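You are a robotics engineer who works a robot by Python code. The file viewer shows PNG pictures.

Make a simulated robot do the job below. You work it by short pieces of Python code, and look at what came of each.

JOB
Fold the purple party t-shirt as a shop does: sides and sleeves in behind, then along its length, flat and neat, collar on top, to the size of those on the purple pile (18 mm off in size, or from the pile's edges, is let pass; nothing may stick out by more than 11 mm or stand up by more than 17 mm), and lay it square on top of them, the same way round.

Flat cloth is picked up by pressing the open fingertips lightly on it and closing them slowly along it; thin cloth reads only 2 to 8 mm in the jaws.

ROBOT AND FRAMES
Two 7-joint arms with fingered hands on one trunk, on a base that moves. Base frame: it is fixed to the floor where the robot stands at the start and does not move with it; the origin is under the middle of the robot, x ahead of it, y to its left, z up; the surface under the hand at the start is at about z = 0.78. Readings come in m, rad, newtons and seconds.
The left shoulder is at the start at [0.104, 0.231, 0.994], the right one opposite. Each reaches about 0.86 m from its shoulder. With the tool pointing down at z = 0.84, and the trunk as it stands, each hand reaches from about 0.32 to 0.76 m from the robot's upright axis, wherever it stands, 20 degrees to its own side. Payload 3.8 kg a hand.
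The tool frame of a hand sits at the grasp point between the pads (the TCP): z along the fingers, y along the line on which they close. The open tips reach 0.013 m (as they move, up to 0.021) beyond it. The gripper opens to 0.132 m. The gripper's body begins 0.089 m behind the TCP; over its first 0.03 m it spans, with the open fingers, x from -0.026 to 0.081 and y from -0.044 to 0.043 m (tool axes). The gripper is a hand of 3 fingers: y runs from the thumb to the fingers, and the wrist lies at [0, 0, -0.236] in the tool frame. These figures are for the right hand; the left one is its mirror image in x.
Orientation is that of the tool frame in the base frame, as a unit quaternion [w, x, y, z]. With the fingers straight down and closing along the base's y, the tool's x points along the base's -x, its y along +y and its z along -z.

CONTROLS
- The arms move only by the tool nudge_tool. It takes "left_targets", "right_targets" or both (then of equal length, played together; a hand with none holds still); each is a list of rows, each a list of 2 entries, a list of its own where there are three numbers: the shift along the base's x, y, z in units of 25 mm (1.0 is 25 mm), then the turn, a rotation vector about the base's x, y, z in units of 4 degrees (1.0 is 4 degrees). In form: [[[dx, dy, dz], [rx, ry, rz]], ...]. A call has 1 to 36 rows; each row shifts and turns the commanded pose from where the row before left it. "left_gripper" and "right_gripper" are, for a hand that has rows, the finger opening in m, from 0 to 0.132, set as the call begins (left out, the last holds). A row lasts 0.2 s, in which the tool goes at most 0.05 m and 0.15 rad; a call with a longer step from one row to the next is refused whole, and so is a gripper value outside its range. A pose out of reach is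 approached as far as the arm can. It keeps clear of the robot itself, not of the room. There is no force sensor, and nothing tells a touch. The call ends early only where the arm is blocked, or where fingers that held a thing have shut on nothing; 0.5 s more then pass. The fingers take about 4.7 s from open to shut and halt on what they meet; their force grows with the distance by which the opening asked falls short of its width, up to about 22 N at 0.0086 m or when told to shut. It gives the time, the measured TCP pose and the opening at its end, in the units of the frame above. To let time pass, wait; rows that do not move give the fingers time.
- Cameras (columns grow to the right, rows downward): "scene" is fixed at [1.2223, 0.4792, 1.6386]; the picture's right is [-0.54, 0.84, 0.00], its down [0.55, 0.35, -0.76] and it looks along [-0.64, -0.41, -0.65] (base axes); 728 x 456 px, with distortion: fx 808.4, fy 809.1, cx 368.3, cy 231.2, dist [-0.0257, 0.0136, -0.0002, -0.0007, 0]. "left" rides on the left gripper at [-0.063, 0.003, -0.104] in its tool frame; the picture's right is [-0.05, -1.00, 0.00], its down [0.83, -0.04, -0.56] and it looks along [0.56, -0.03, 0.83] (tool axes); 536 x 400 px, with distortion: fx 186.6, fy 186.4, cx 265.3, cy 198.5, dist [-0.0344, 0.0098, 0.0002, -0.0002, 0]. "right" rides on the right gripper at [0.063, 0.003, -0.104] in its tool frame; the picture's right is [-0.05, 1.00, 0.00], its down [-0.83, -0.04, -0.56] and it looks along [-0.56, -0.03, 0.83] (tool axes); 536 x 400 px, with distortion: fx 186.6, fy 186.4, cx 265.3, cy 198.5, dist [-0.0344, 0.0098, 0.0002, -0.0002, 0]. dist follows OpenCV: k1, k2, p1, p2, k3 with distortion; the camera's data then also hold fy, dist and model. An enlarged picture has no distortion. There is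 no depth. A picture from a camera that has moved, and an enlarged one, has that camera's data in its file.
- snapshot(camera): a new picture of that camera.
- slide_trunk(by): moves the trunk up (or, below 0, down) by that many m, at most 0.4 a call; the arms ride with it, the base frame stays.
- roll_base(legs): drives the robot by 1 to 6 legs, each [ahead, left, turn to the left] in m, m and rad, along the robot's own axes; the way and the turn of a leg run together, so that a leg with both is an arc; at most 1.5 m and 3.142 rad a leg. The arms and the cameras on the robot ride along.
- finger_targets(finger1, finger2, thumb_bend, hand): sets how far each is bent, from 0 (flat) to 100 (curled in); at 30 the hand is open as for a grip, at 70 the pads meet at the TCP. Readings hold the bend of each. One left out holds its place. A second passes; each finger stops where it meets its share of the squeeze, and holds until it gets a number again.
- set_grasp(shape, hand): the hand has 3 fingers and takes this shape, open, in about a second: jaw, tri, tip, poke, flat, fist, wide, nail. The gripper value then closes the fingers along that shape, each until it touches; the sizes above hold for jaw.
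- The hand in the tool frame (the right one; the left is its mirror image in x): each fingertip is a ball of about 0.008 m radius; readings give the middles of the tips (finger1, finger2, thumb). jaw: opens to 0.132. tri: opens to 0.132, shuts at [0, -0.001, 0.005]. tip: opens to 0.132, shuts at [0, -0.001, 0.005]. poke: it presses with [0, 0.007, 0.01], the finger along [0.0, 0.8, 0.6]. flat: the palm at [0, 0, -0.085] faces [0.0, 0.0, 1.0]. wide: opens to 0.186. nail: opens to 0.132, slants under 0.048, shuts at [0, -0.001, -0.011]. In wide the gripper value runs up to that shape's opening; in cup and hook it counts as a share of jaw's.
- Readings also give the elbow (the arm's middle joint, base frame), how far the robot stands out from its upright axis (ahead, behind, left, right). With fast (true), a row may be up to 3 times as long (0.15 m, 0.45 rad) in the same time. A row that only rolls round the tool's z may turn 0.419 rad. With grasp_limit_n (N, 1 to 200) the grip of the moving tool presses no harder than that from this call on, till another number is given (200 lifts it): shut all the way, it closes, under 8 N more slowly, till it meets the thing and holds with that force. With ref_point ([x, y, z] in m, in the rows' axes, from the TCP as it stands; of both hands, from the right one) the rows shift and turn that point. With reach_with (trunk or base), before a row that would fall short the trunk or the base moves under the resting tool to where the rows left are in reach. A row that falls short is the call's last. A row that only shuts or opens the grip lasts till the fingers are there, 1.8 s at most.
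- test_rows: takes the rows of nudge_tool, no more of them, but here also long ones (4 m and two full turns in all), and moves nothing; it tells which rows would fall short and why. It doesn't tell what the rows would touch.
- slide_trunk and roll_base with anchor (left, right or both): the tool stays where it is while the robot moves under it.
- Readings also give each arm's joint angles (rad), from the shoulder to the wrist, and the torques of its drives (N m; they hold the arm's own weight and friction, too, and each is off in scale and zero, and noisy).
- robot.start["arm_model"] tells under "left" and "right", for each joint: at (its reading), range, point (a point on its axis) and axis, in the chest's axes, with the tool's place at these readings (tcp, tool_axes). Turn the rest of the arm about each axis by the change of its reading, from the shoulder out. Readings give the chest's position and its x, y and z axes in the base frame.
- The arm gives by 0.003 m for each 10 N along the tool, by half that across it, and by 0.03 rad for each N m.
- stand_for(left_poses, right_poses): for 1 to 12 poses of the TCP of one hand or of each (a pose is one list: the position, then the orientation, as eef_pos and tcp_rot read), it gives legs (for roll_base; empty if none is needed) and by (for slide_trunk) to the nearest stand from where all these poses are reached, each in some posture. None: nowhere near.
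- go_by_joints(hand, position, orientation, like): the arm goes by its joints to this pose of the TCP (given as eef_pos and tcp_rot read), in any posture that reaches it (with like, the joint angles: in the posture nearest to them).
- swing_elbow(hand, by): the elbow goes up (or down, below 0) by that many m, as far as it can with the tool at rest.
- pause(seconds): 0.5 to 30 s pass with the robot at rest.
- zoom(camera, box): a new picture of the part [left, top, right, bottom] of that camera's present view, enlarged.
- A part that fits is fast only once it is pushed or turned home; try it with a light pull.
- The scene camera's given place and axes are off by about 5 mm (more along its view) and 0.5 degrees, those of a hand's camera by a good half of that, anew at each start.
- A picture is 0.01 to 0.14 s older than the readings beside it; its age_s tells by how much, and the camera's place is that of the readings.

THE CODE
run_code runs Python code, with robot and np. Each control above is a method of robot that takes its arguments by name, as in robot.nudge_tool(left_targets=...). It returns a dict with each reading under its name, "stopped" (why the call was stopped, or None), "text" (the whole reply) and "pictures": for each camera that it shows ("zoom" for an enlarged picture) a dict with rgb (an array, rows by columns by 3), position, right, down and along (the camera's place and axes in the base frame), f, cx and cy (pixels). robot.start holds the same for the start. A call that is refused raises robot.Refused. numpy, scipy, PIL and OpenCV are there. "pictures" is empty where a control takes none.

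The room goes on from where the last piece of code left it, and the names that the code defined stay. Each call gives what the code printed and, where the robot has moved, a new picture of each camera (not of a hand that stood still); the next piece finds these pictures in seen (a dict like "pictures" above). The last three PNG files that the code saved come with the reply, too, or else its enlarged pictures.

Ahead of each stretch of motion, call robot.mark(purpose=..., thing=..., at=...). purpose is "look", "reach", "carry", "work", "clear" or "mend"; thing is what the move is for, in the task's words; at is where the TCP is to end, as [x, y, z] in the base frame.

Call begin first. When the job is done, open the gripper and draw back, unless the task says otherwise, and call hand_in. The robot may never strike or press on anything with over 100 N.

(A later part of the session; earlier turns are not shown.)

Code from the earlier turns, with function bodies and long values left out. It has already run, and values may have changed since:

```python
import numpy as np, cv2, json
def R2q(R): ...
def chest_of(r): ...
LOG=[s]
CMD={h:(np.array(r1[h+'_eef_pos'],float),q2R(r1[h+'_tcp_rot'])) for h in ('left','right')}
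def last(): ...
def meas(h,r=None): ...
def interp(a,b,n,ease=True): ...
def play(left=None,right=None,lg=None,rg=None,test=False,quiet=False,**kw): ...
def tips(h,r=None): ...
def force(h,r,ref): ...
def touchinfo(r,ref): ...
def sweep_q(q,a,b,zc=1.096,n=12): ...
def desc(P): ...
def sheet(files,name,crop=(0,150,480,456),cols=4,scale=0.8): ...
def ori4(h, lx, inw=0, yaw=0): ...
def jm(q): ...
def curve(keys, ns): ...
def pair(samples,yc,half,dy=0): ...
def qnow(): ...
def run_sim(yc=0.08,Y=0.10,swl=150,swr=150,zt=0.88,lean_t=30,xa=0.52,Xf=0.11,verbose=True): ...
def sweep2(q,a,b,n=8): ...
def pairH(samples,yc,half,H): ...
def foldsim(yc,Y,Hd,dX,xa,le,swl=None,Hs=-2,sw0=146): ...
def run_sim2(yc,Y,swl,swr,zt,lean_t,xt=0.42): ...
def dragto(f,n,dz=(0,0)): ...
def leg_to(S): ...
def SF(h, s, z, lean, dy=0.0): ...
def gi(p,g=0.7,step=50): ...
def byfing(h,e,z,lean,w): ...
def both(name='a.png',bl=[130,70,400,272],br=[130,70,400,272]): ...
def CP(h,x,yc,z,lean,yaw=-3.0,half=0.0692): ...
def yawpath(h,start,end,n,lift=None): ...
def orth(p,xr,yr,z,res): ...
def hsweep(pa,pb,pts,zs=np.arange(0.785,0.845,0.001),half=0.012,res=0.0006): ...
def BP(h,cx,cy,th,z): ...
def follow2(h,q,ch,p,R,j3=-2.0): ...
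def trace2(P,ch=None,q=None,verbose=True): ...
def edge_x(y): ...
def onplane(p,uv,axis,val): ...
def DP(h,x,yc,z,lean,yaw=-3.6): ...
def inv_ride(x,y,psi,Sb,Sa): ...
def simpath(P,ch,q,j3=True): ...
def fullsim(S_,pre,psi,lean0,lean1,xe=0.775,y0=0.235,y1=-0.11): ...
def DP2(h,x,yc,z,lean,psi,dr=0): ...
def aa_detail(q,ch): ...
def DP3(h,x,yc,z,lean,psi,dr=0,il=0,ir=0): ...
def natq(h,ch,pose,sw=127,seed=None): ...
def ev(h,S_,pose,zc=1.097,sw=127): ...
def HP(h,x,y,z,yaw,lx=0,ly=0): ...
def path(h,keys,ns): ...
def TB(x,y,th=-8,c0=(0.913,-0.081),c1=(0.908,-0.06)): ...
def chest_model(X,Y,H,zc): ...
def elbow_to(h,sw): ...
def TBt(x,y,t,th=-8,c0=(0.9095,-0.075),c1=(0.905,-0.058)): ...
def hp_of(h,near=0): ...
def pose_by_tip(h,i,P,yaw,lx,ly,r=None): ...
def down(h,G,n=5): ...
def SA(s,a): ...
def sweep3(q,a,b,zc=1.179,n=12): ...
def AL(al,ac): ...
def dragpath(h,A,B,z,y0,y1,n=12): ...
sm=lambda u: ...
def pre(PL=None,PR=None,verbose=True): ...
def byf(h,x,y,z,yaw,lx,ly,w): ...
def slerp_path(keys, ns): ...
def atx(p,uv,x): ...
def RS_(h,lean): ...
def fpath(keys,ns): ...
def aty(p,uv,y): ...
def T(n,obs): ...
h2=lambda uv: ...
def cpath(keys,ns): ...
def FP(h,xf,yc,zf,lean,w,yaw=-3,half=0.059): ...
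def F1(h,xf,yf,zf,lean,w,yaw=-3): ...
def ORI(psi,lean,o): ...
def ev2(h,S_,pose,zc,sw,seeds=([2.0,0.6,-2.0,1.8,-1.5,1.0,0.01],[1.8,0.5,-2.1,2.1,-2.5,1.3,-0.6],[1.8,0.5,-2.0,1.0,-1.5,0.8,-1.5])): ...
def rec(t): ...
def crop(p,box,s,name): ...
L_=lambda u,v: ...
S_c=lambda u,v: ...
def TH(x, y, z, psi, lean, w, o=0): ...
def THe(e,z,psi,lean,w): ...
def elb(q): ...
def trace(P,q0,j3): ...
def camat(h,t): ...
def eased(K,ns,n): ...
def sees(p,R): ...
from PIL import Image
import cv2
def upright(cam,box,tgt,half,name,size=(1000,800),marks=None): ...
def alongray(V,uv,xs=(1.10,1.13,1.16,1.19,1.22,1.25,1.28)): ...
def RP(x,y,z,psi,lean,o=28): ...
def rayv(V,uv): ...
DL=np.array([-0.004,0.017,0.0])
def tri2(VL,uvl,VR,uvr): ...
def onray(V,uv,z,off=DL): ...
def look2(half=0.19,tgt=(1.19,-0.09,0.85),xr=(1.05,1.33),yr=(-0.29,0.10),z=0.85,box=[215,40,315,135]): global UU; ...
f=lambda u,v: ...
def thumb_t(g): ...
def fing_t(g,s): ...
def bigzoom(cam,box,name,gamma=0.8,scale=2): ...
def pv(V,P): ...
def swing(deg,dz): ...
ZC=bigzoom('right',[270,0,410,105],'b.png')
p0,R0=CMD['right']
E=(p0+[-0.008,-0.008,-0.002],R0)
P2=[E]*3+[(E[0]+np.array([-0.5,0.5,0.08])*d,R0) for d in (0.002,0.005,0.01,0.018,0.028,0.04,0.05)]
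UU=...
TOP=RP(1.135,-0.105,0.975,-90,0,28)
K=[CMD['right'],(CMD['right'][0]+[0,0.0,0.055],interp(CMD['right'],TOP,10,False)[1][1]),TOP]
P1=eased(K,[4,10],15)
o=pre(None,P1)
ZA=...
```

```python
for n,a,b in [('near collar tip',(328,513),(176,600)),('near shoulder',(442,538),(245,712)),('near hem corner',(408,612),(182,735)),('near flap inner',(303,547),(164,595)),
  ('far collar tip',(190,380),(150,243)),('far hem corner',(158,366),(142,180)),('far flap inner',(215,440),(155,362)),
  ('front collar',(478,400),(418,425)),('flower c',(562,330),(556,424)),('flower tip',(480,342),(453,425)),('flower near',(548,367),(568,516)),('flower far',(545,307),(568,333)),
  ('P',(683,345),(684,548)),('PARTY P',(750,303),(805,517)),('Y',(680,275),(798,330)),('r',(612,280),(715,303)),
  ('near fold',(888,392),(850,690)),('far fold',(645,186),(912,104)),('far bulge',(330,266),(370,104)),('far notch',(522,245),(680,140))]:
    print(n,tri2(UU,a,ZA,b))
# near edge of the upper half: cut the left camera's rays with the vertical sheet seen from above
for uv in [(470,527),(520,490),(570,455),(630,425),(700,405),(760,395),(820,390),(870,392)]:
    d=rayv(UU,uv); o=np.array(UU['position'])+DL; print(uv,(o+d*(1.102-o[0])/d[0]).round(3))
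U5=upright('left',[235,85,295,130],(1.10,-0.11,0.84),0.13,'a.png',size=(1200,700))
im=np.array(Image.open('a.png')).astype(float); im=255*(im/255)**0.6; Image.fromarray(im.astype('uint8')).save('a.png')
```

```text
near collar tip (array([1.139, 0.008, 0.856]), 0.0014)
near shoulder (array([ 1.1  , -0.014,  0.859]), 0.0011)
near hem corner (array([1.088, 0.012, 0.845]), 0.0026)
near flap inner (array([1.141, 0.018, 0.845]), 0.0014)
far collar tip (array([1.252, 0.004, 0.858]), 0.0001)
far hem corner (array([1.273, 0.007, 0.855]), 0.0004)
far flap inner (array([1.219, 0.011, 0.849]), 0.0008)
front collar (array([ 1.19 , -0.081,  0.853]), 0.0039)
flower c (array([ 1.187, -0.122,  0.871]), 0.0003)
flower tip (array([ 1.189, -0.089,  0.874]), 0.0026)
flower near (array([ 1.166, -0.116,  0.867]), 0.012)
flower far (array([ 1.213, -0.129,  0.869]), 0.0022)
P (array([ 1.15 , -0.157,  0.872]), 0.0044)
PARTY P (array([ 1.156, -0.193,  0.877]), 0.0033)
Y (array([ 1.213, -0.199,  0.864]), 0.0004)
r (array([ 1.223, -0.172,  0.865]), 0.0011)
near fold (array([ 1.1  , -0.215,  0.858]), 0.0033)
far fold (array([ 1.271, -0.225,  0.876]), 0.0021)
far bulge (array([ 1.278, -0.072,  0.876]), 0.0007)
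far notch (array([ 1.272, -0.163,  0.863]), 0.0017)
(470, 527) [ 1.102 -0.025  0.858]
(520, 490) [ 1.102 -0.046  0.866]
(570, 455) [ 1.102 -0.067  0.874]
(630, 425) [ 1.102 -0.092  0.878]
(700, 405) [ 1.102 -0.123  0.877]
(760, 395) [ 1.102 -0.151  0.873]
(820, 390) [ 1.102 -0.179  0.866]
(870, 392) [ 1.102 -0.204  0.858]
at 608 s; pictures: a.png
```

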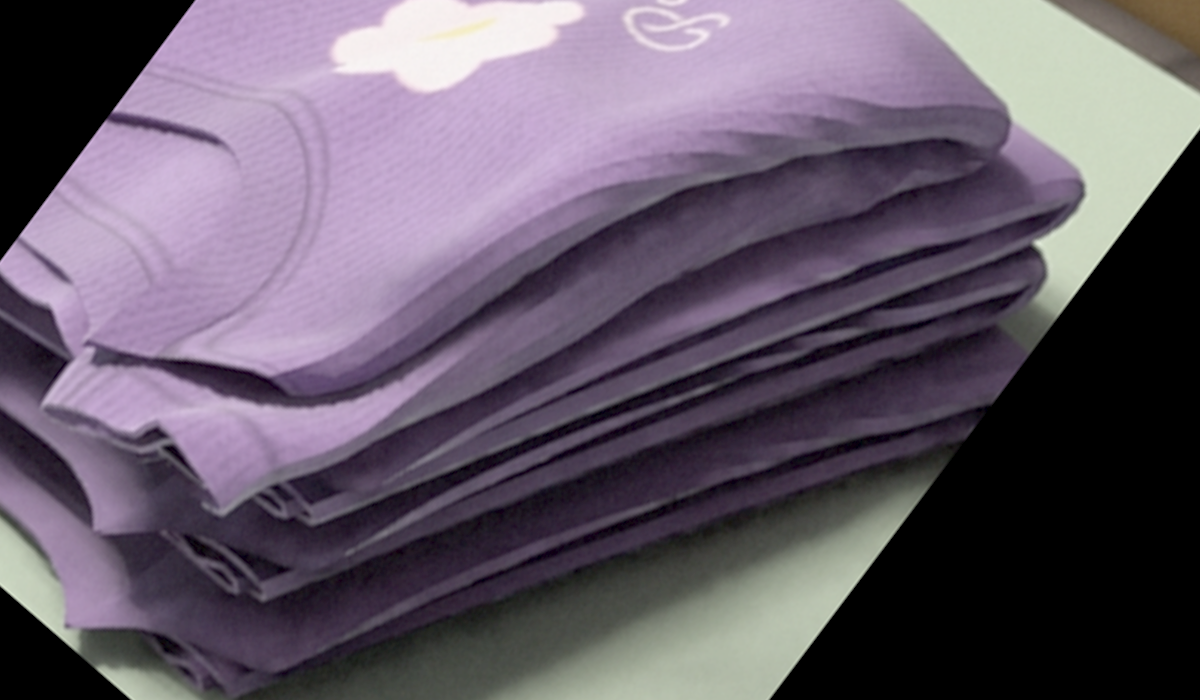

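```python
seenz={}
for r in LOG:
    try:
        b=r['robot x, y, heading'] if 'robot x, y, heading' in r else None
        c,C=chest_of(r); 
        if b is None: continue
        fw=np.array([np.cos(b[2]),np.sin(b[2])]); seenz[round(c[2],2)]=(round(float((c[:2]-b[:2])@fw),3),round(float(np.degrees(np.arcsin(-C[2,0]))),1))
    except Exception as e: pass
print(sorted(seenz.items())); print([k for k in last().keys()])
am=robot.start['arm_model']['right']; print([ (j['range']) for j in am['joints']] if 'joints' in am else am)
```

```text
[(np.float64(0.98), (0.061, 33.9)), (np.float64(1.09), (0.036, 24.6)), (np.float64(1.1), (0.032, 24.5)), (np.float64(1.18), (-0.016, 8.5))]
['stopped', 'text', 't', 'left_eef_pos', 'left_tcp_rot', 'left_opening', 'left_shape', 'left_bend', 'left_fingertips', 'left_joint angles', 'left_joint torques', 'left_elbow', 'right_eef_pos', 'right_tcp_rot', 'right_opening', 'right_shape', 'right_bend', 'right_fingertips', 'right_joint angles', 'right_joint torques', 'right_elbow', "right joints allow a turn about the tool's z of", 'trunk travel left (down, up)', 'robot x, y, heading', 'stands out', 'chest position', 'chest axes', 'pictures']
{'at': [2.91697, -0.12741, 1.80484, 1.32104, 1.11736, 2.00818, 0.89675], 'range': [[-1.15192, 2.96706], [-0.40143, 2.56563], [-2.56563, 2.56563], [0.03491, 2.51327], [-2.86234, 2.86234], [-2.00713, 2.00713], [-3.00197, 3.00197]], 'point': [[0.02, -0.1739, 0.0], [0.0245, -0.231, 0.0385], [0.0441, -0.1673, 0.1086], [0.0992, -0.0408, 0.2896], [0.1366, -0.0698, 0.3774], [0.2087, -0.1829, 0.529], [0.2394, -0.1829, 0.4833]], 'axis': [[0.0, -0.9553, 0.2955], [0.9749, -0.0658, -0.2127], [0.2026, 0.6582, 0.7251], [0.9269, 0.11, -0.3589], [0.3562, -0.559, 0.7488], [0.5123, 0.787, 0.3438], [0.557, 0.0003, -0.8305]], 'slides':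 [False, False, False, False, False, False, False], 'tcp': [0.3404, -0.1828, 0.3327], 'tool_axes': [[-0.8305, -0.0091, -0.557], [-0.0077, 1.0, -0.0049], [0.557, 0.0003, -0.8305]]}
at 608 s; pictures: none, as the robot has not moved
```

```python
ch=chest_of(last())
W=0.103
E=TH(1.190,-0.085,0.868,-90,0,W,26)
K=[CMD['right'],(E[0]+[-0.006,0.003,0.035],E[1]),E]
P1=eased(K,[5,4],11)
o=pre(None,P1); print(E[0])
if o['ok']:
    robot.mark(purpose='work',thing='purple party t-shirt, square it on the pile',at=(E[0]+[0,-0.012,-0.004]).round(3).tolist())
    r0=play(right=P1[:6],rg=W,quiet=True)
    ZA2=bigzoom('right',[110,40,450,300],None); REF=r0
    r=play(right=P1[6:],quiet=True); touchinfo(r,REF); print(tips('right').round(4))
    UU0=UU; UU=upright('left',[215,40,315,135],(1.19,-0.11,0.85),0.19,'a.png')
```

```text
step [0.022 0.009] every row is in reach 
  {'L': (0.128, 'lid18@0'), 'R': (0.087, 'pile16@10'), 'body': 0.13, 'aa': 0.317, 'em': {'left': 0, 'right': 0}, 'j7': 1.14} [84, 116] 
  [ 2.64  1.82 -1.32  2.33 -0.69  0.74 -0.78] [ 1.6   1.62 -1.52  0.91 -1.36  0.93 -1.14]
[ 1.18824652 -0.1455      0.87159518]
   left z 1.2501 err [-0.4  0.6  0.1] F [-0.6  0.3  0.2] tips z [6.  5.7 3.7] open 0.1107
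   right z 0.8718 err [-1.6  1.   0.2] F [-0.6  0.4  0.3] tips z [5.9 5.1 3.7] open 0.1029
[[ 1.1998 -0.204   0.8719]
 [ 1.1783 -0.2037  0.8623]
 [ 1.1889 -0.0836  0.8686]]
at 611 s; pictures: scene, right, a.png
```

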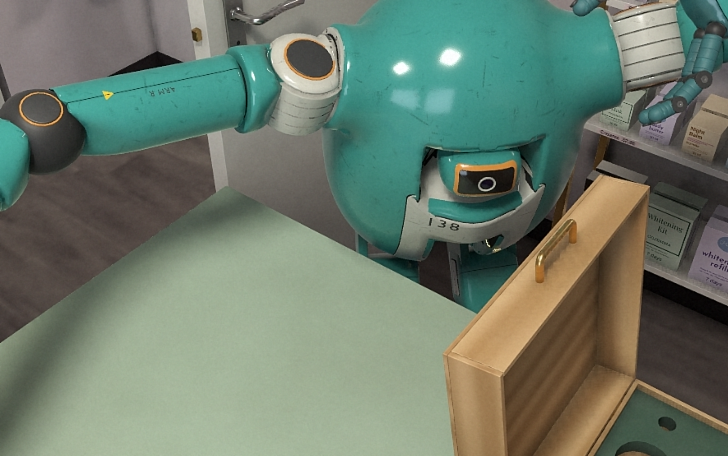

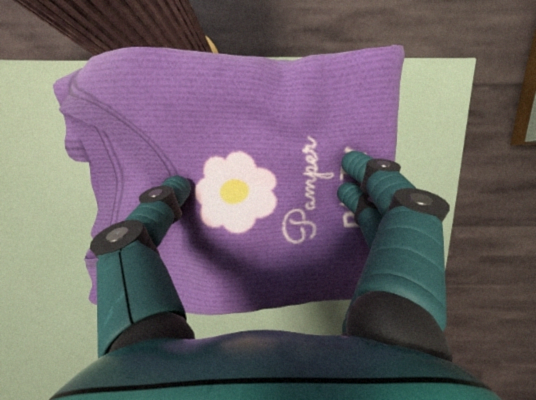

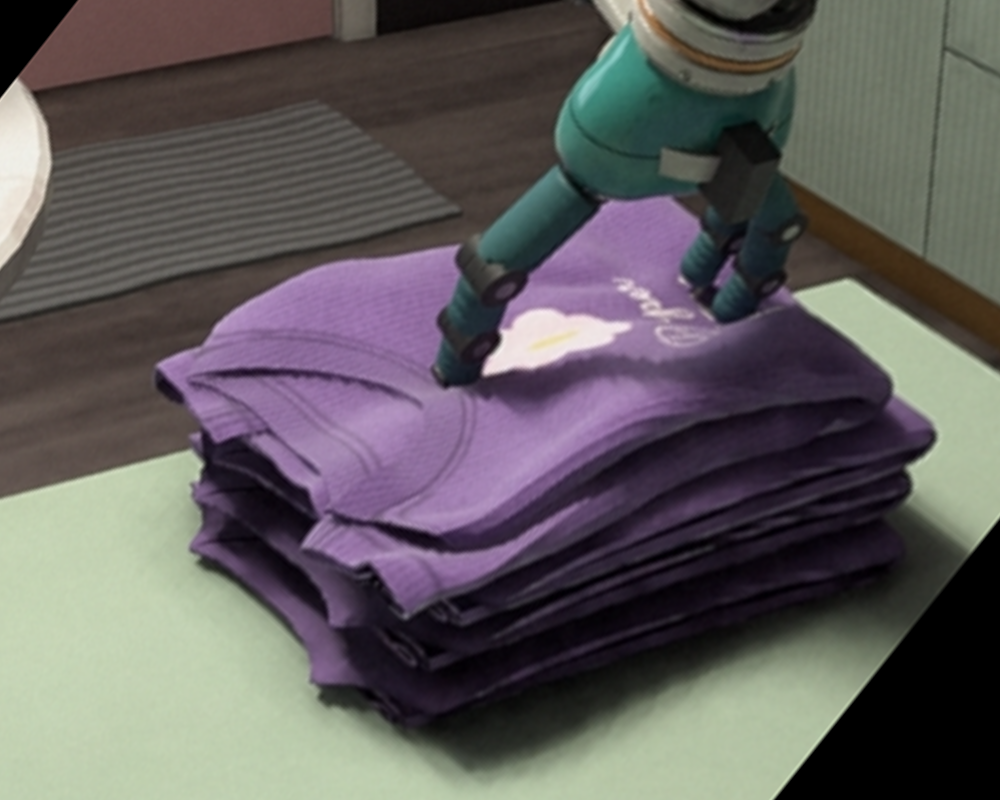

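```python
REF=last()
for i in range(3):
    r=play(right=[(CMD['right'][0]+[0,0,-0.0025],CMD['right'][1])],quiet=True)
    F=force('right',r,REF); print(i,(meas('right',r)[0]-CMD['right'][0]).round(4),F.round(1),np.array(r['right_fingertips']).round(4).tolist(),tips('right')[:,2].round(4))
    if F[2]>2.5: break
UU=upright('left',[215,40,315,135],(1.19,-0.11,0.85),0.19,'a.png')
```

```text
0 [-0.0014  0.0005  0.0007] [-0.4 -0.5  1.5] [[0.0122, 0.0594, 0.0059], [-0.0113, 0.0592, 0.0051], [0.0003, -0.0609, 0.0037]] [0.8699 0.8603 0.8666]
1 [-0.0017  0.0006  0.0006] [1.2 0.  0.7] [[0.0122, 0.0594, 0.0059], [-0.0119, 0.0604, 0.0054], [0.0003, -0.0609, 0.0037]] [0.8673 0.8572 0.864 ]
2 [-0.0008  0.0011  0.0011] [ 0.5 -0.4  1.7] [[0.0122, 0.0594, 0.0059], [-0.0119, 0.0598, 0.0043], [0.0003, -0.0609, 0.0037]] [0.8653 0.8562 0.8619]
at 613 s; pictures: scene, right, a.png
```

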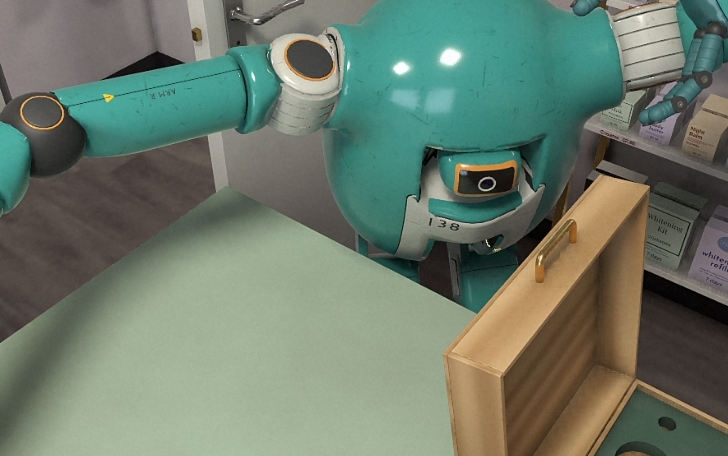

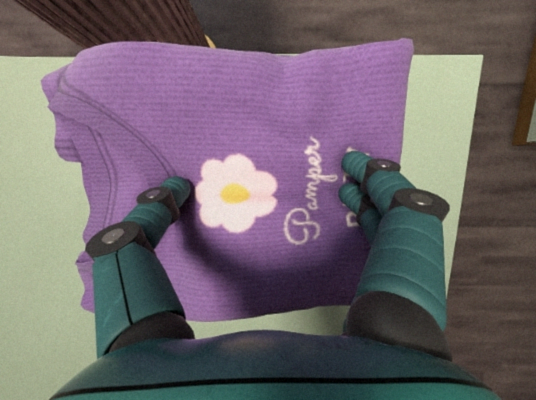

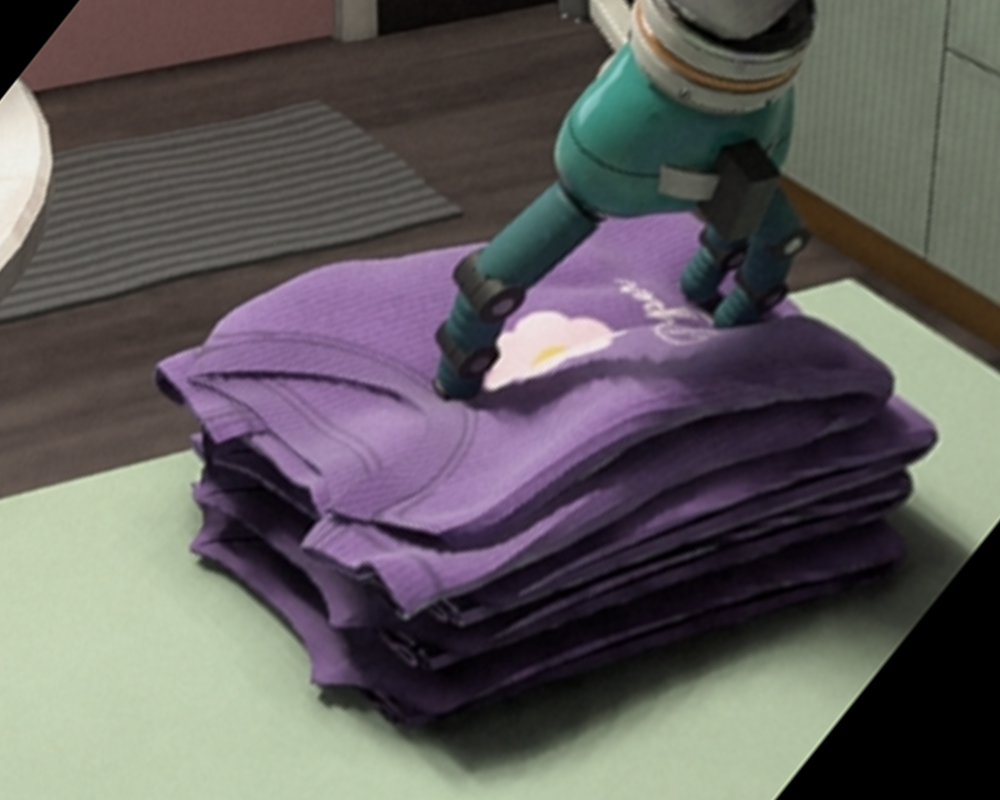

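```python
def track(A,B,pts,r=14,s=30):
    a=cv2.cvtColor(A['rgb'],cv2.COLOR_RGB2GRAY).astype('float32'); b=cv2.cvtColor(B['rgb'],cv2.COLOR_RGB2GRAY).astype('float32'); out={}
    for n,(u,v) in pts.items():
        t=a[v-r:v+r+1,u-r:u+r+1]; w=b[v-r-s:v+r+s+1,u-r-s:u+r+s+1]
        m=cv2.matchTemplate(w,t,cv2.TM_CCOEFF_NORMED); _,mx,_,(i,j)=cv2.minMaxLoc(m); out[n]=(i-s,j-s,round(mx,2))
    return out
PTS=dict(near_tip=(328,514),near_sh=(442,538),near_hem=(408,610),near_flap=(305,547),far_tip=(192,380),far_hem=(160,372),far_flap=(215,440),near_fold=(886,388),pile1_fold=(930,440),pile2_fold=(908,485),pile1_sh=(450,618),pile2_sh=(420,662),pile3=(318,683))
Ua=UU
p0,R0=CMD['right']
r=play(right=interp(CMD['right'],(p0+[0,-0.007,0],R0),4),quiet=True); print(force('right',r,REF).round(1))
UU=upright('left',[215,40,315,135],(1.19,-0.11,0.85),0.19,'a.png')
print(track(Ua,UU,PTS))
```

```text
[0.2 1.9 2.9]
{'near_tip': (1, -2, 0.89), 'near_sh': (-3, -4, 0.96), 'near_hem': (-1, 0, 0.99), 'near_flap': (0, -1, 0.98), 'far_tip': (0, 0, 0.71), 'far_hem': (-1, -1, 0.99), 'far_flap': (0, 0, 0.99), 'near_fold': (2, 1, 0.98), 'pile1_fold': (0, 0, 1.0), 'pile2_fold': (0, 0, 1.0), 'pile1_sh': (0, 0, 0.97), 'pile2_sh': (-1, 0, 0.93), 'pile3': (0, 1, 0.99)}
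at 614 s; pictures: scene, right, a.png
```

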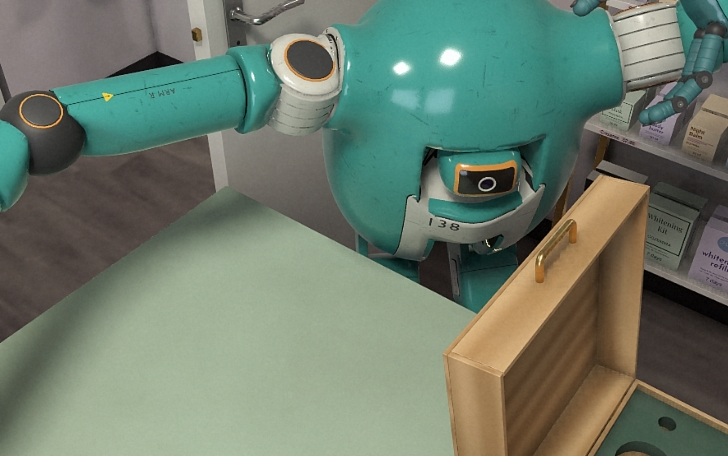

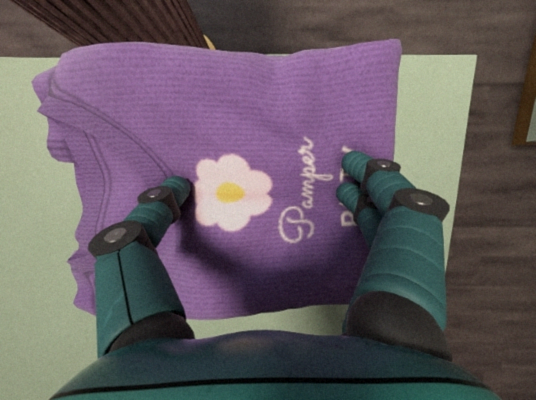

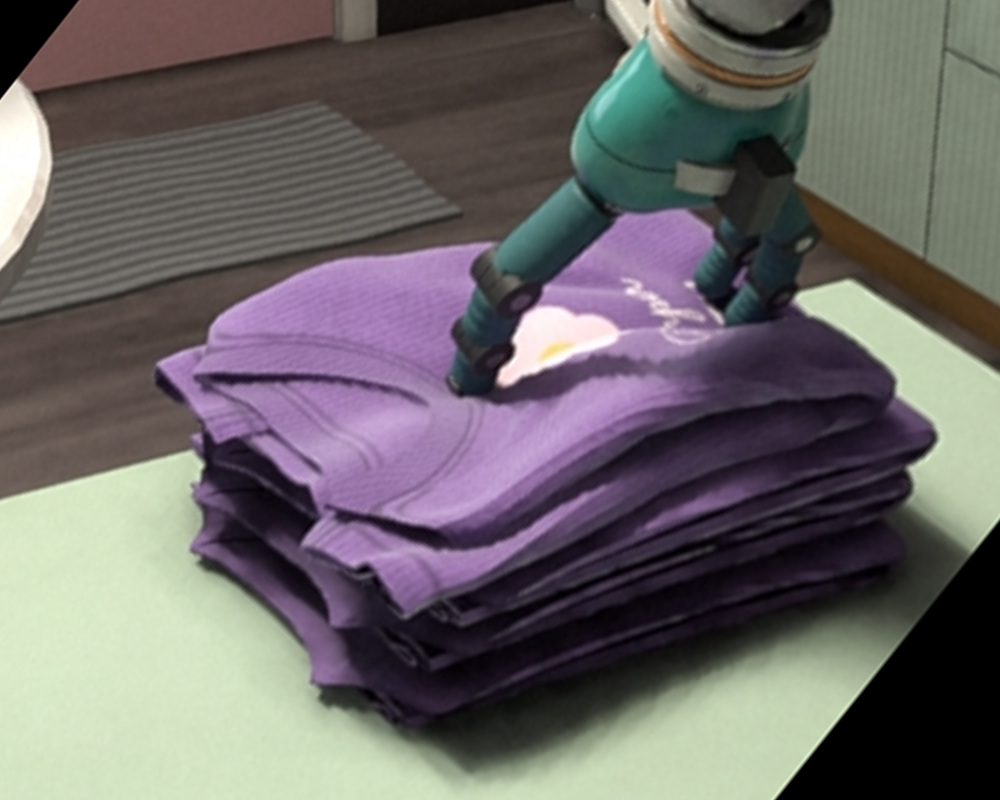

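```python
ch=chest_of(last())
def F2(x,y,z,psi,lean,w,o):
    R=ORI(psi,lean,o); return (np.array([x,y,z])-R.apply(fing_t(w,-1)),R)
p0,R0=CMD['right']
W=0.062
E=F2(1.16,-0.268,0.863,-90,-20,W,22)
K=[CMD['right'],(p0+[0,0.002,0.025],R0),(E[0]+[0.002,0.015,0.025],interp(CMD['right'],E,10,False)[7][1]),E]
P1=eased(K,[3,6,3],13)
o=pre(None,P1); print(E[0],(E[0]+E[1].apply(thumb_t(W))).round(3))
if o['ok']:
    robot.mark(purpose='reach',thing='purple party t-shirt, fold end',at=[1.172,-0.22,0.868])
    r=play(right=P1,rg=W)
    UU=upright('left',[215,40,315,135],(1.19,-0.11,0.85),0.19,'a.png')
    ZB=bigzoom('right',[130,40,430,300],'b.png'); print(track(Ua,UU,PTS))
```

```text
step [0.024 0.069] every row is in reach 
  {'L': (0.127, 'lid18@0'), 'R': (0.081, 'pile16@0'), 'body': 0.129, 'aa': 0.318, 'em': {'left': 0, 'right': 0}, 'j7': 1.77} [84, 124] 
  [ 2.64  1.82 -1.32  2.33 -0.69  0.74 -0.78] [ 1.33  1.66 -1.44  0.5  -0.56  1.1  -1.77]
[ 1.16925317 -0.23447504  0.88491931] [ 1.171 -0.195  0.894]
stopped None t 620.7
left [0.4897, 0.3006, 1.2502] [0.425, -0.125, 0.831, -0.337] open 0.1107 bend [37.0, 36.0, 37.0] elbow [0.0519, 0.5221, 1.2328]
   q [2.635, 1.815, -1.321, 2.334, -0.688, 0.744, -0.784] tau [5.04, -3.49, 3.94, -5.68, -0.05, -1.13, 0.02]
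right [1.1683, -0.2336, 0.8846] [-0.169, 0.967, -0.034, 0.188] open 0.0619 bend [52.0, 51.0, 51.0] elbow [0.788, -0.248, 1.1201]
   q [1.319, 1.67, -1.419, 0.529, -0.581, 1.089, -1.756] tau [7.2, 12.33, 2.97, -2.78, 0.34, -0.17, -0.02]
robot x, y, heading [0.2862, 0.0311, 0.721]; stands out [0.52, 0.28, 0.59, 0.85]; chest position [0.3138, 0.0538, 1.0943]; chest axes [[0.6812, 0.6023, -0.4162], [-0.6624, 0.7491, 0.0], [0.3118, 0.2757, 0.9093]]; trunk travel left (down, up) [-0.394, 0.088]; 
{'near_tip': (30, -7, 0.6), 'near_sh': (-5, -6, 0.93), 'near_hem': (0, 2, 0.99), 'near_flap': (0, 1, 0.99), 'far_tip': (22, 1, 0.62), 'far_hem': (-1, 0, 0.99), 'far_flap': (0, 0, 0.99), 'near_fold': (3, 4, 0.93), 'pile1_fold': (0, 1, 0.97), 'pile2_fold': (0, 0, 1.0), 'pile1_sh': (0, 0, 0.97), 'pile2_sh': (0, 1, 0.93), 'pile3': (0, 0, 1.0)}
at 621 s; pictures: scene, right, a.png, b.png
```

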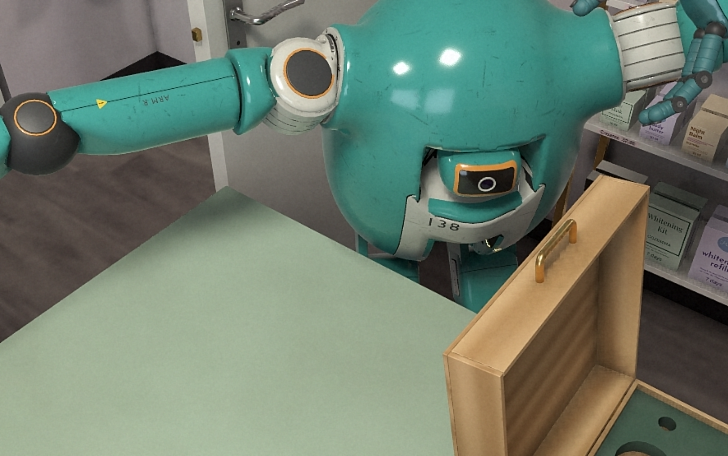

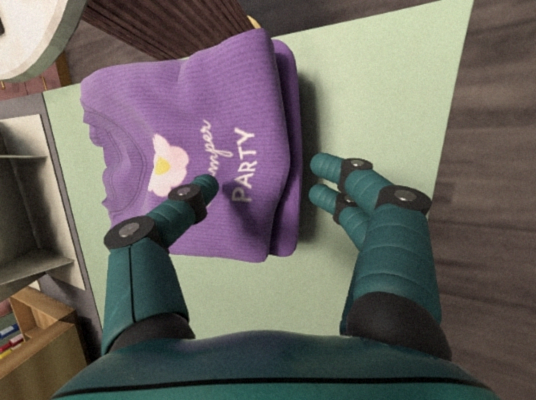

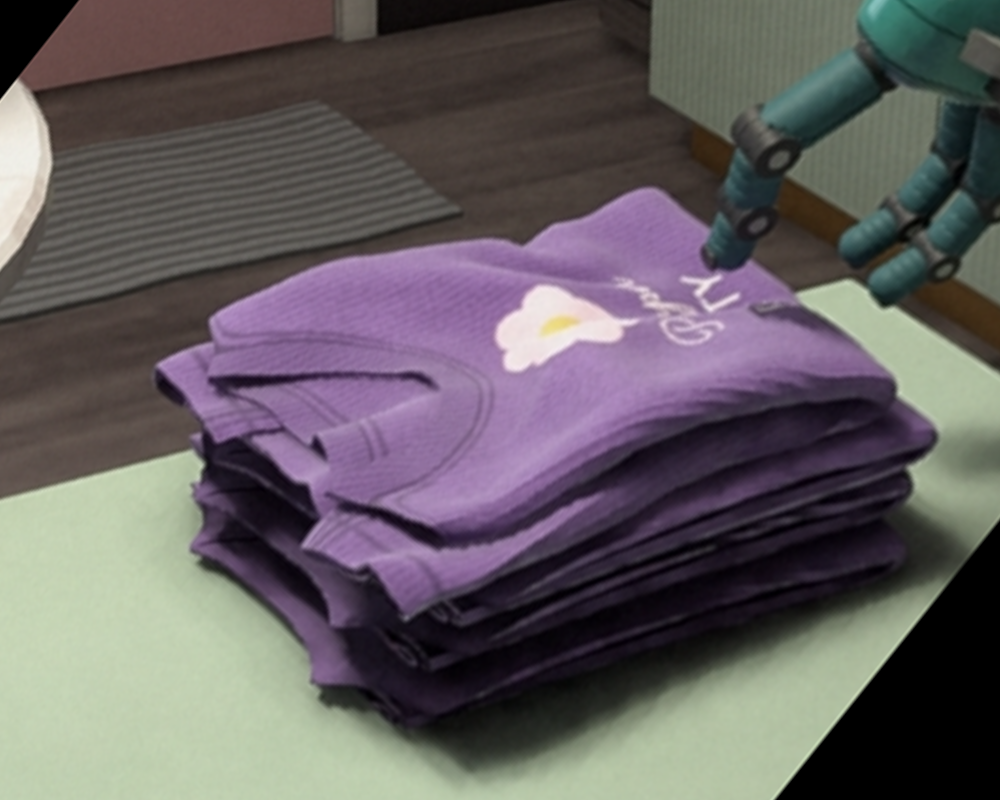

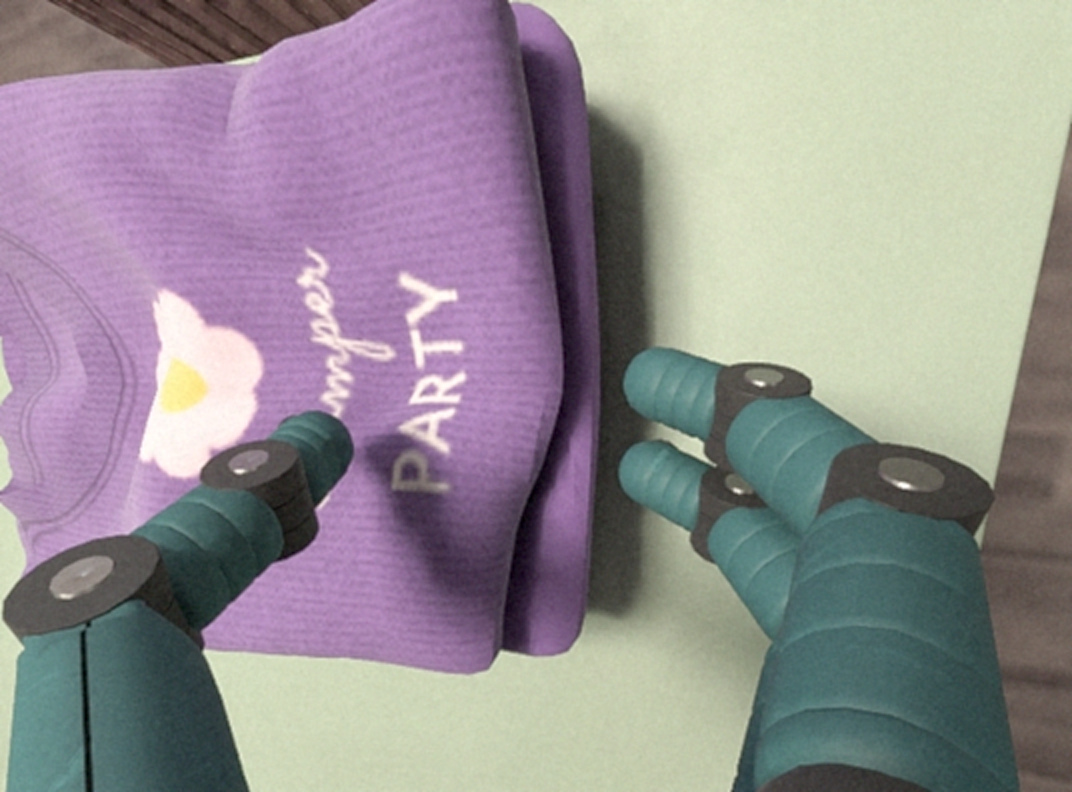

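```python
print(ZB['position'])
for uv in [(515,20),(528,130),(548,230),(558,330),(562,385),(550,440),(525,490),(510,570),(500,645)]:
    print('fold',uv,onray(ZB,uv,0.855,0),onray(ZB,uv,0.865,0))
for uv in [(575,50),(590,130),(597,300),(598,450),(590,580),(575,645)]:
    print('pile',uv,onray(ZB,uv,0.83,0))
for n,a,b in [('PARTY P',(752,305),(395,487)),('Y',(680,278),(402,276)),('r',(612,280),(305,250)),('flower far',(538,286),(165,292)),('far fold',(645,187),(505,-10)),('near fold',(892,385),(495,665))]:
    print(n,tri2(UU,a,ZB,b))
ZC=bigzoom('right',[245,130,345,260],'b.png')
```

```text
[ 1.1872 -0.2773  0.9974]
fold (515, 20) [ 1.268 -0.233  0.855] [ 1.262 -0.236  0.865]
fold (528, 130) [ 1.244 -0.235  0.855] [ 1.24  -0.238  0.865]
fold (548, 230) [ 1.221 -0.239  0.855] [ 1.218 -0.242  0.865]
fold (558, 330) [ 1.197 -0.241  0.855] [ 1.196 -0.244  0.865]
fold (562, 385) [ 1.183 -0.242  0.855] [ 1.183 -0.245  0.865]
fold (550, 440) [ 1.168 -0.238  0.855] [ 1.17  -0.241  0.865]
fold (525, 490) [ 1.154 -0.231  0.855] [ 1.157 -0.234  0.865]
fold (510, 570) [ 1.13  -0.225  0.855] [ 1.134 -0.229  0.865]
fold (500, 645) [ 1.106 -0.221  0.855] [ 1.112 -0.225  0.865]
pile (575, 50) [ 1.271 -0.242  0.83 ]
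pile (590, 130) [ 1.251 -0.245  0.83 ]
pile (597, 300) [ 1.206 -0.247  0.83 ]
pile (598, 450) [ 1.162 -0.247  0.83 ]
pile (590, 580) [ 1.119 -0.244  0.83 ]
pile (575, 645) [ 1.096 -0.238  0.83 ]
PARTY P (array([ 1.16 , -0.197,  0.872]), 0.0034)
Y (array([ 1.214, -0.2  ,  0.861]), 0.0012)
r (array([ 1.223, -0.172,  0.864]), 0.0008)
flower far (array([ 1.215, -0.13 ,  0.876]), 0.001)
far fold (array([ 1.273, -0.231,  0.868]), 0.0067)
near fold (array([ 1.102, -0.218,  0.857]), 0.0024)
at 621 s; pictures: b.png
```

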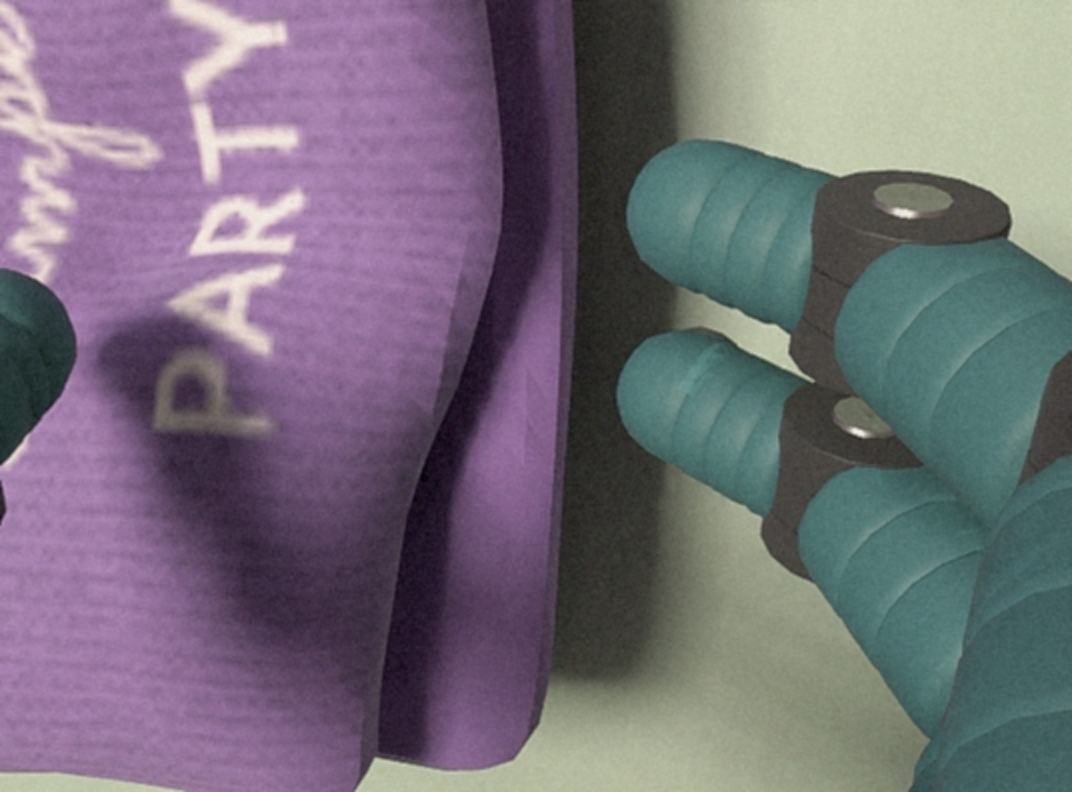

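```python
ch=chest_of(last())
def TF(x,T_,F_,o,psi=-90):
    # pose and opening from the thumb tip (y,z) and the middle of the two fingertips (y,z)
    T_=np.array(T_); F_=np.array(F_); d=F_-T_; g=np.linalg.norm(d)-0.017; lean=np.degrees(np.arctan2(d[1],-d[0]))
    return TH(x,T_[0],T_[1],psi,lean,g,o),g
OO=13; X=1.119; ZF=0.8522+0.012*np.sin(np.radians(OO))
A,gA=TF(X,(-0.187,0.866),(-0.258,ZF),OO); print(A[0],gA)
A0,_=TF(X+0.004,(-0.189,0.892),(-0.263,0.868),OO)
P1=eased([CMD['right'],A0,A],[5,4],9)
KT=np.array([[-0.187,0.866,-0.258,ZF],[-0.187,0.863,-0.232,ZF],[-0.187,0.863,-0.225,ZF+0.001],[-0.189,0.866,-0.218,ZF+0.007],[-0.193,0.873,-0.214,ZF+0.011]])
gs=np.array([np.hypot(k[2]-k[0],k[3]-k[1])-0.017 for k in KT]); print(gs)
P2=[]
for i in range(1,11):
    g=max(gs[-1],gA-0.028*(0.2*i+0.1)); k=[np.interp(-g,-gs,KT[:,j]) for j in range(4)]; P2.append(TF(X,k[:2],k[2:],OO)[0]); print(i,round(g,4),np.round(k,4),P2[-1][0].round(4))
o=pre(None,P1+P2)
```

```text
[ 1.1181002  -0.22359604  0.86422317] 0.0548625287578149
[0.05486253 0.02872329 0.02165771 0.01228848 0.00516796]
1 0.0465 [-0.187   0.865  -0.2496  0.8549] [ 1.1181 -0.2194  0.8637]
2 0.0409 [-0.187   0.8644 -0.2441  0.8549] [ 1.1181 -0.2167  0.8634]
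3 0.0353 [-0.187   0.8638 -0.2385  0.8549] [ 1.1181 -0.2139  0.8631]
4 0.0297 [-0.187   0.8631 -0.2329  0.8549] [ 1.1181 -0.2111  0.8628]
5 0.0241 [-0.187   0.863  -0.2274  0.8556] [ 1.1181 -0.2084  0.863 ]
6 0.0185 [-0.1877  0.864  -0.2226  0.8579] [ 1.1181 -0.2063  0.8647]
7 0.0129 [-0.1889  0.8658 -0.2184  0.8615] [ 1.1181 -0.2047  0.8675]
8 0.0073 [-0.1918  0.8709 -0.2152  0.8647] [ 1.1181 -0.205   0.8715]
9 0.0052 [-0.193   0.873  -0.214   0.8659] [ 1.1181 -0.2052  0.873 ]
10 0.0052 [-0.193   0.873  -0.214   0.8659] [ 1.1181 -0.2052  0.873 ]
step [0.014 0.116] every row is in reach 
  {'L': (0.128, 'lid18@0'), 'R': (0.084, 'pile16@12'), 'body': 0.129, 'aa': 0.32, 'em': {'left': 0, 'right': 0}, 'j7': 1.75} [84, 124] 
  [ 2.64  1.82 -1.32  2.33 -0.69  0.74 -0.78] [ 1.35  1.79 -1.45  0.84 -0.68  1.1  -1.6 ]
at 621 s; pictures: scene
```

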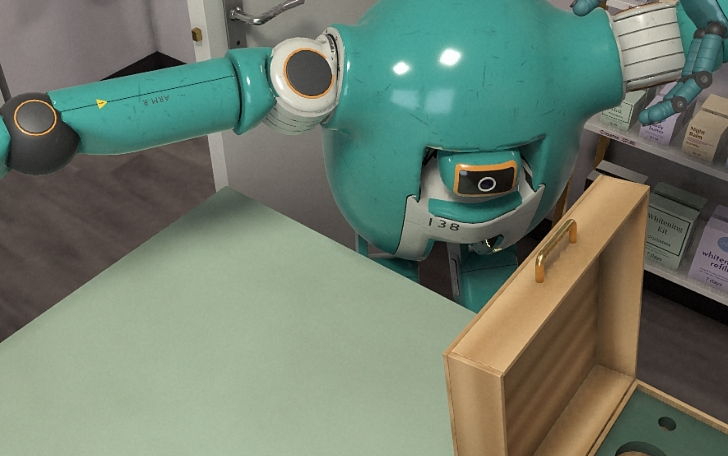

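```python
print(last()['right_fingertips'])
robot.mark(purpose='reach',thing='purple party t-shirt, near fold corner',at=[1.118,-0.205,0.873])
Ua=UU
r=play(right=P1,rg=gA,quiet=True); REF=r; print(tips('right').round(4))
r=play(right=P2[:5],rg=0.024,quiet=True); print(tips('right').round(4),r['right_opening'],force('right',r,REF).round(1))
UU=upright('left',[215,40,315,135],(1.19,-0.11,0.85),0.19,'c.png'); print(track(Ua,UU,PTS))
U5=upright('left',[258,85,303,130],(1.11,-0.21,0.85),0.07,'a.png')
ZB=bigzoom('right',[190,110,370,260],'b.png')
```

```text
[[0.0116, 0.0376, 0.0058], [-0.012, 0.0383, 0.0047], [0.0001, -0.0394, 0.0034]]
[[ 1.1293 -0.258   0.8569]
 [ 1.107  -0.2559  0.8511]
 [ 1.1181 -0.1863  0.8662]]
[[ 1.129  -0.2241  0.8584]
 [ 1.1063 -0.2229  0.8535]
 [ 1.1178 -0.1895  0.8652]] 0.0258 [-0.   0.5 -0.8]
{'near_tip': (21, 23, 0.64), 'near_sh': (-16, -3, 0.95), 'near_hem': (-6, -27, 0.81), 'near_flap': (-30, -19, 0.65), 'far_tip': (-19, -9, 0.98), 'far_hem': (-18, -12, 0.95), 'far_flap': (-26, -12, 0.8), 'near_fold': (4, 30, 0.68), 'pile1_fold': (-22, 7, 0.94), 'pile2_fold': (0, 0, 0.99), 'pile1_sh': (-17, 20, 0.63), 'pile2_sh': (0, 0, 0.98), 'pile3': (1, -1, 0.91)}
at 625 s; pictures: scene, right, c.png, a.png, b.png
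```

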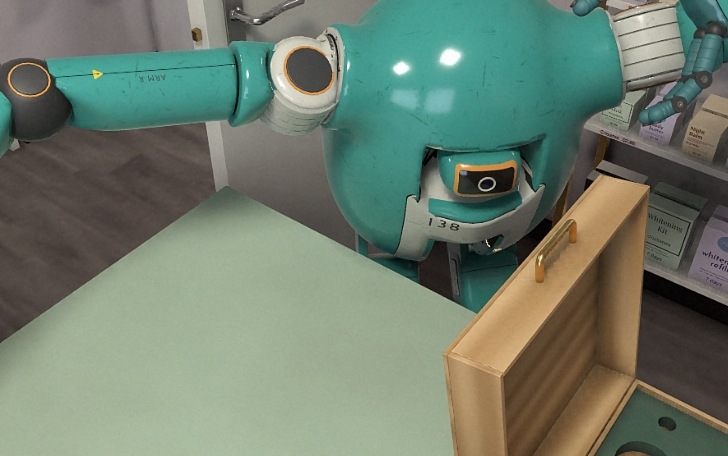

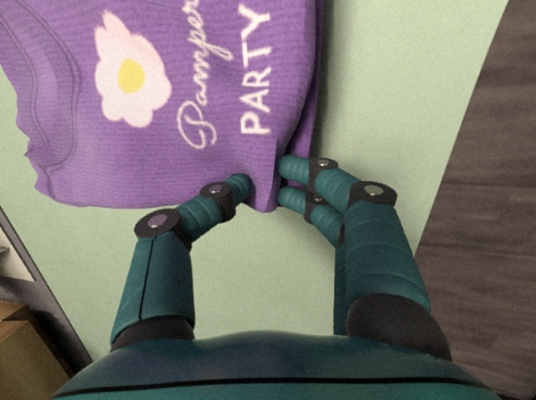

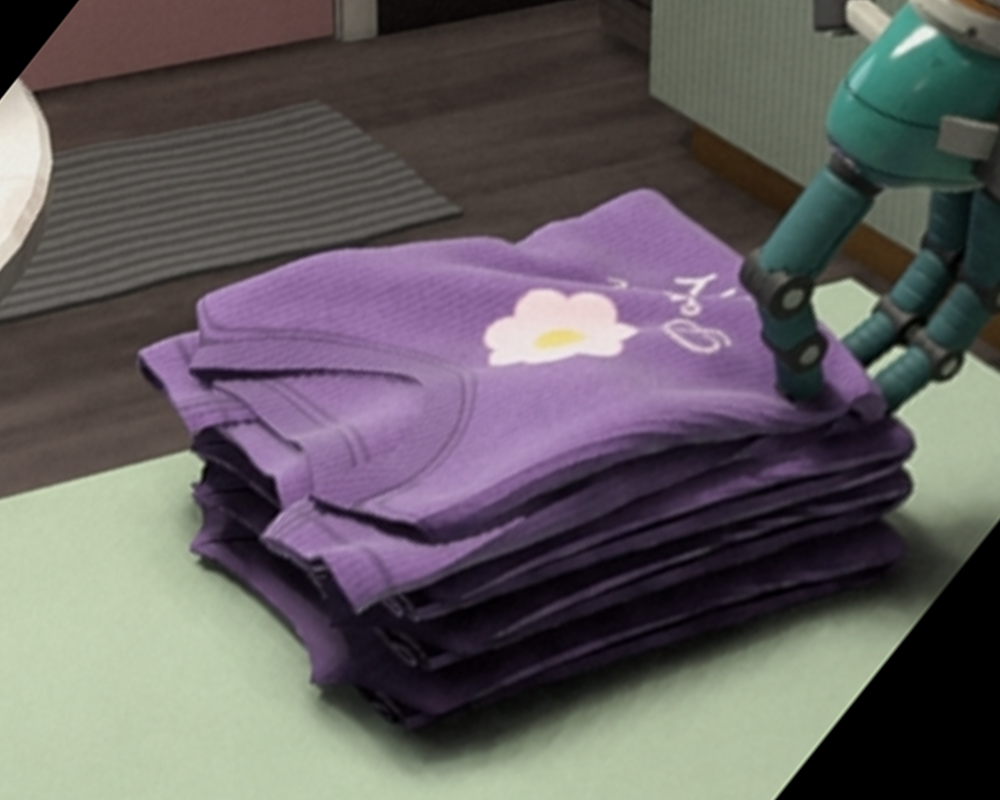

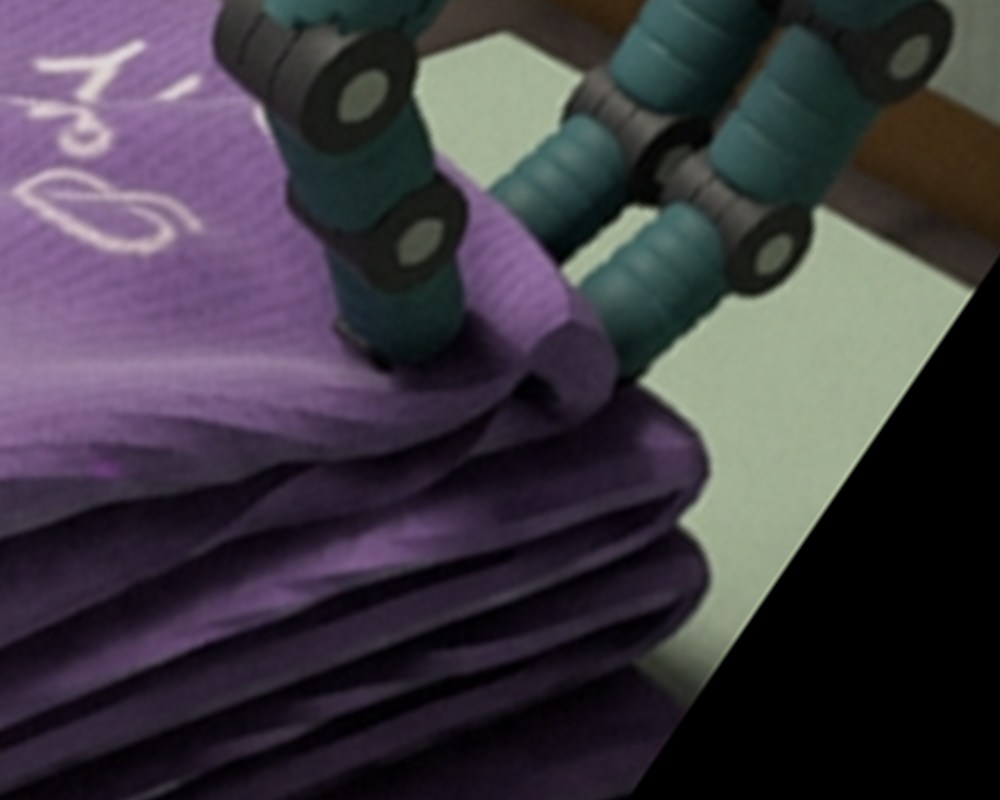

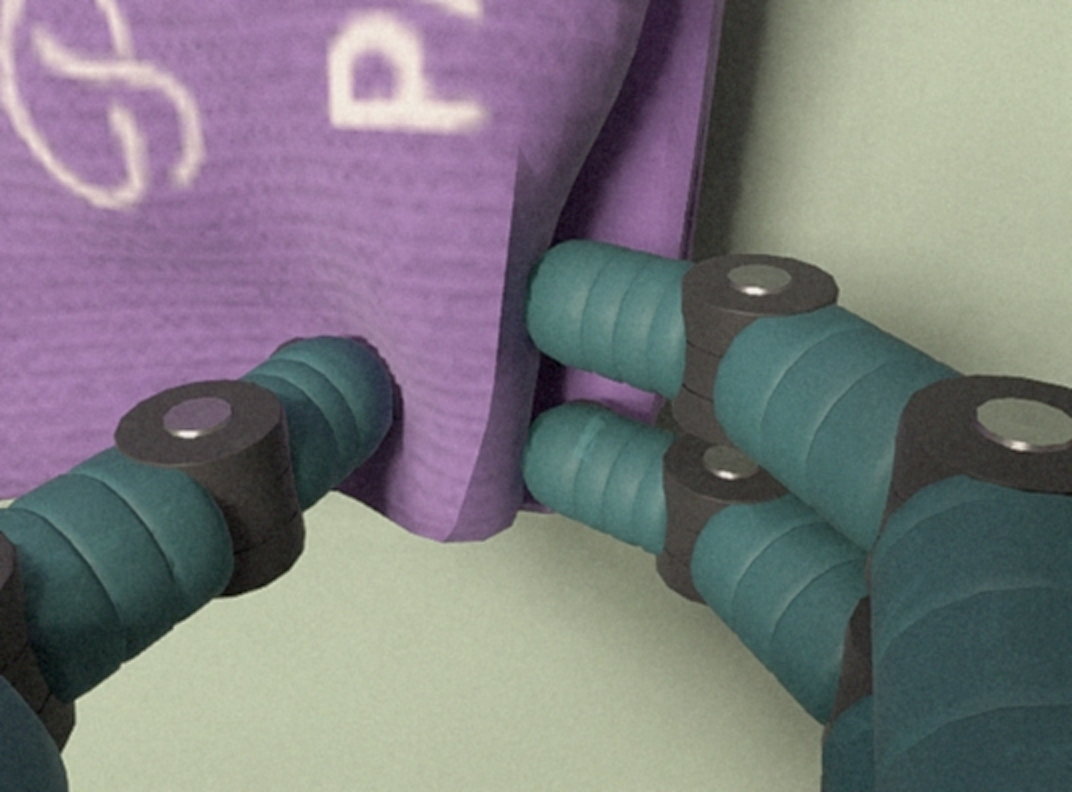

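```python
Ub=UU
r=play(right=P2[5:]+[P2[-1]],rg=0.0,grasp_limit_n=8,quiet=True); print(tips('right').round(4),r['right_opening'],r['right_bend'])
PTS2=dict(near_tip=(312,497),near_sh=(420,527),near_hem=(360,606),near_flap=(266,538),far_tip=(192,366),far_hem=(142,360),far_fold=(645,195),pile1_fold=(908,448),pile2_fold=(908,485),pile1_sh=(400,606),pile2_sh=(420,662),pile3=(318,683))
UU=upright('left',[215,40,315,135],(1.19,-0.11,0.85),0.19,'c.png'); print(track(Ub,UU,PTS2))
U5=upright('left',[258,85,303,130],(1.11,-0.21,0.85),0.07,'a.png')
```

```text
[[ 1.1297 -0.2145  0.8679]
 [ 1.1065 -0.212   0.864 ]
 [ 1.1175 -0.1945  0.8739]] 0.0105 [69.0, 70.0, 68.0]
{'near_tip': (11, 3, 0.93), 'near_sh': (13, 1, 0.99), 'near_hem': (0, 0, 1.0), 'near_flap': (-1, 0, 0.99), 'far_tip': (2, 2, 0.99), 'far_hem': (0, 0, 1.0), 'far_fold': (-2, -2, 1.0), 'pile1_fold': (0, 0, 0.99), 'pile2_fold': (0, 0, 1.0), 'pile1_sh': (0, 0, 0.97), 'pile2_sh': (0, 0, 0.95), 'pile3': (0, -1, 1.0)}
at 627 s; pictures: scene, right, c.png, a.png
```

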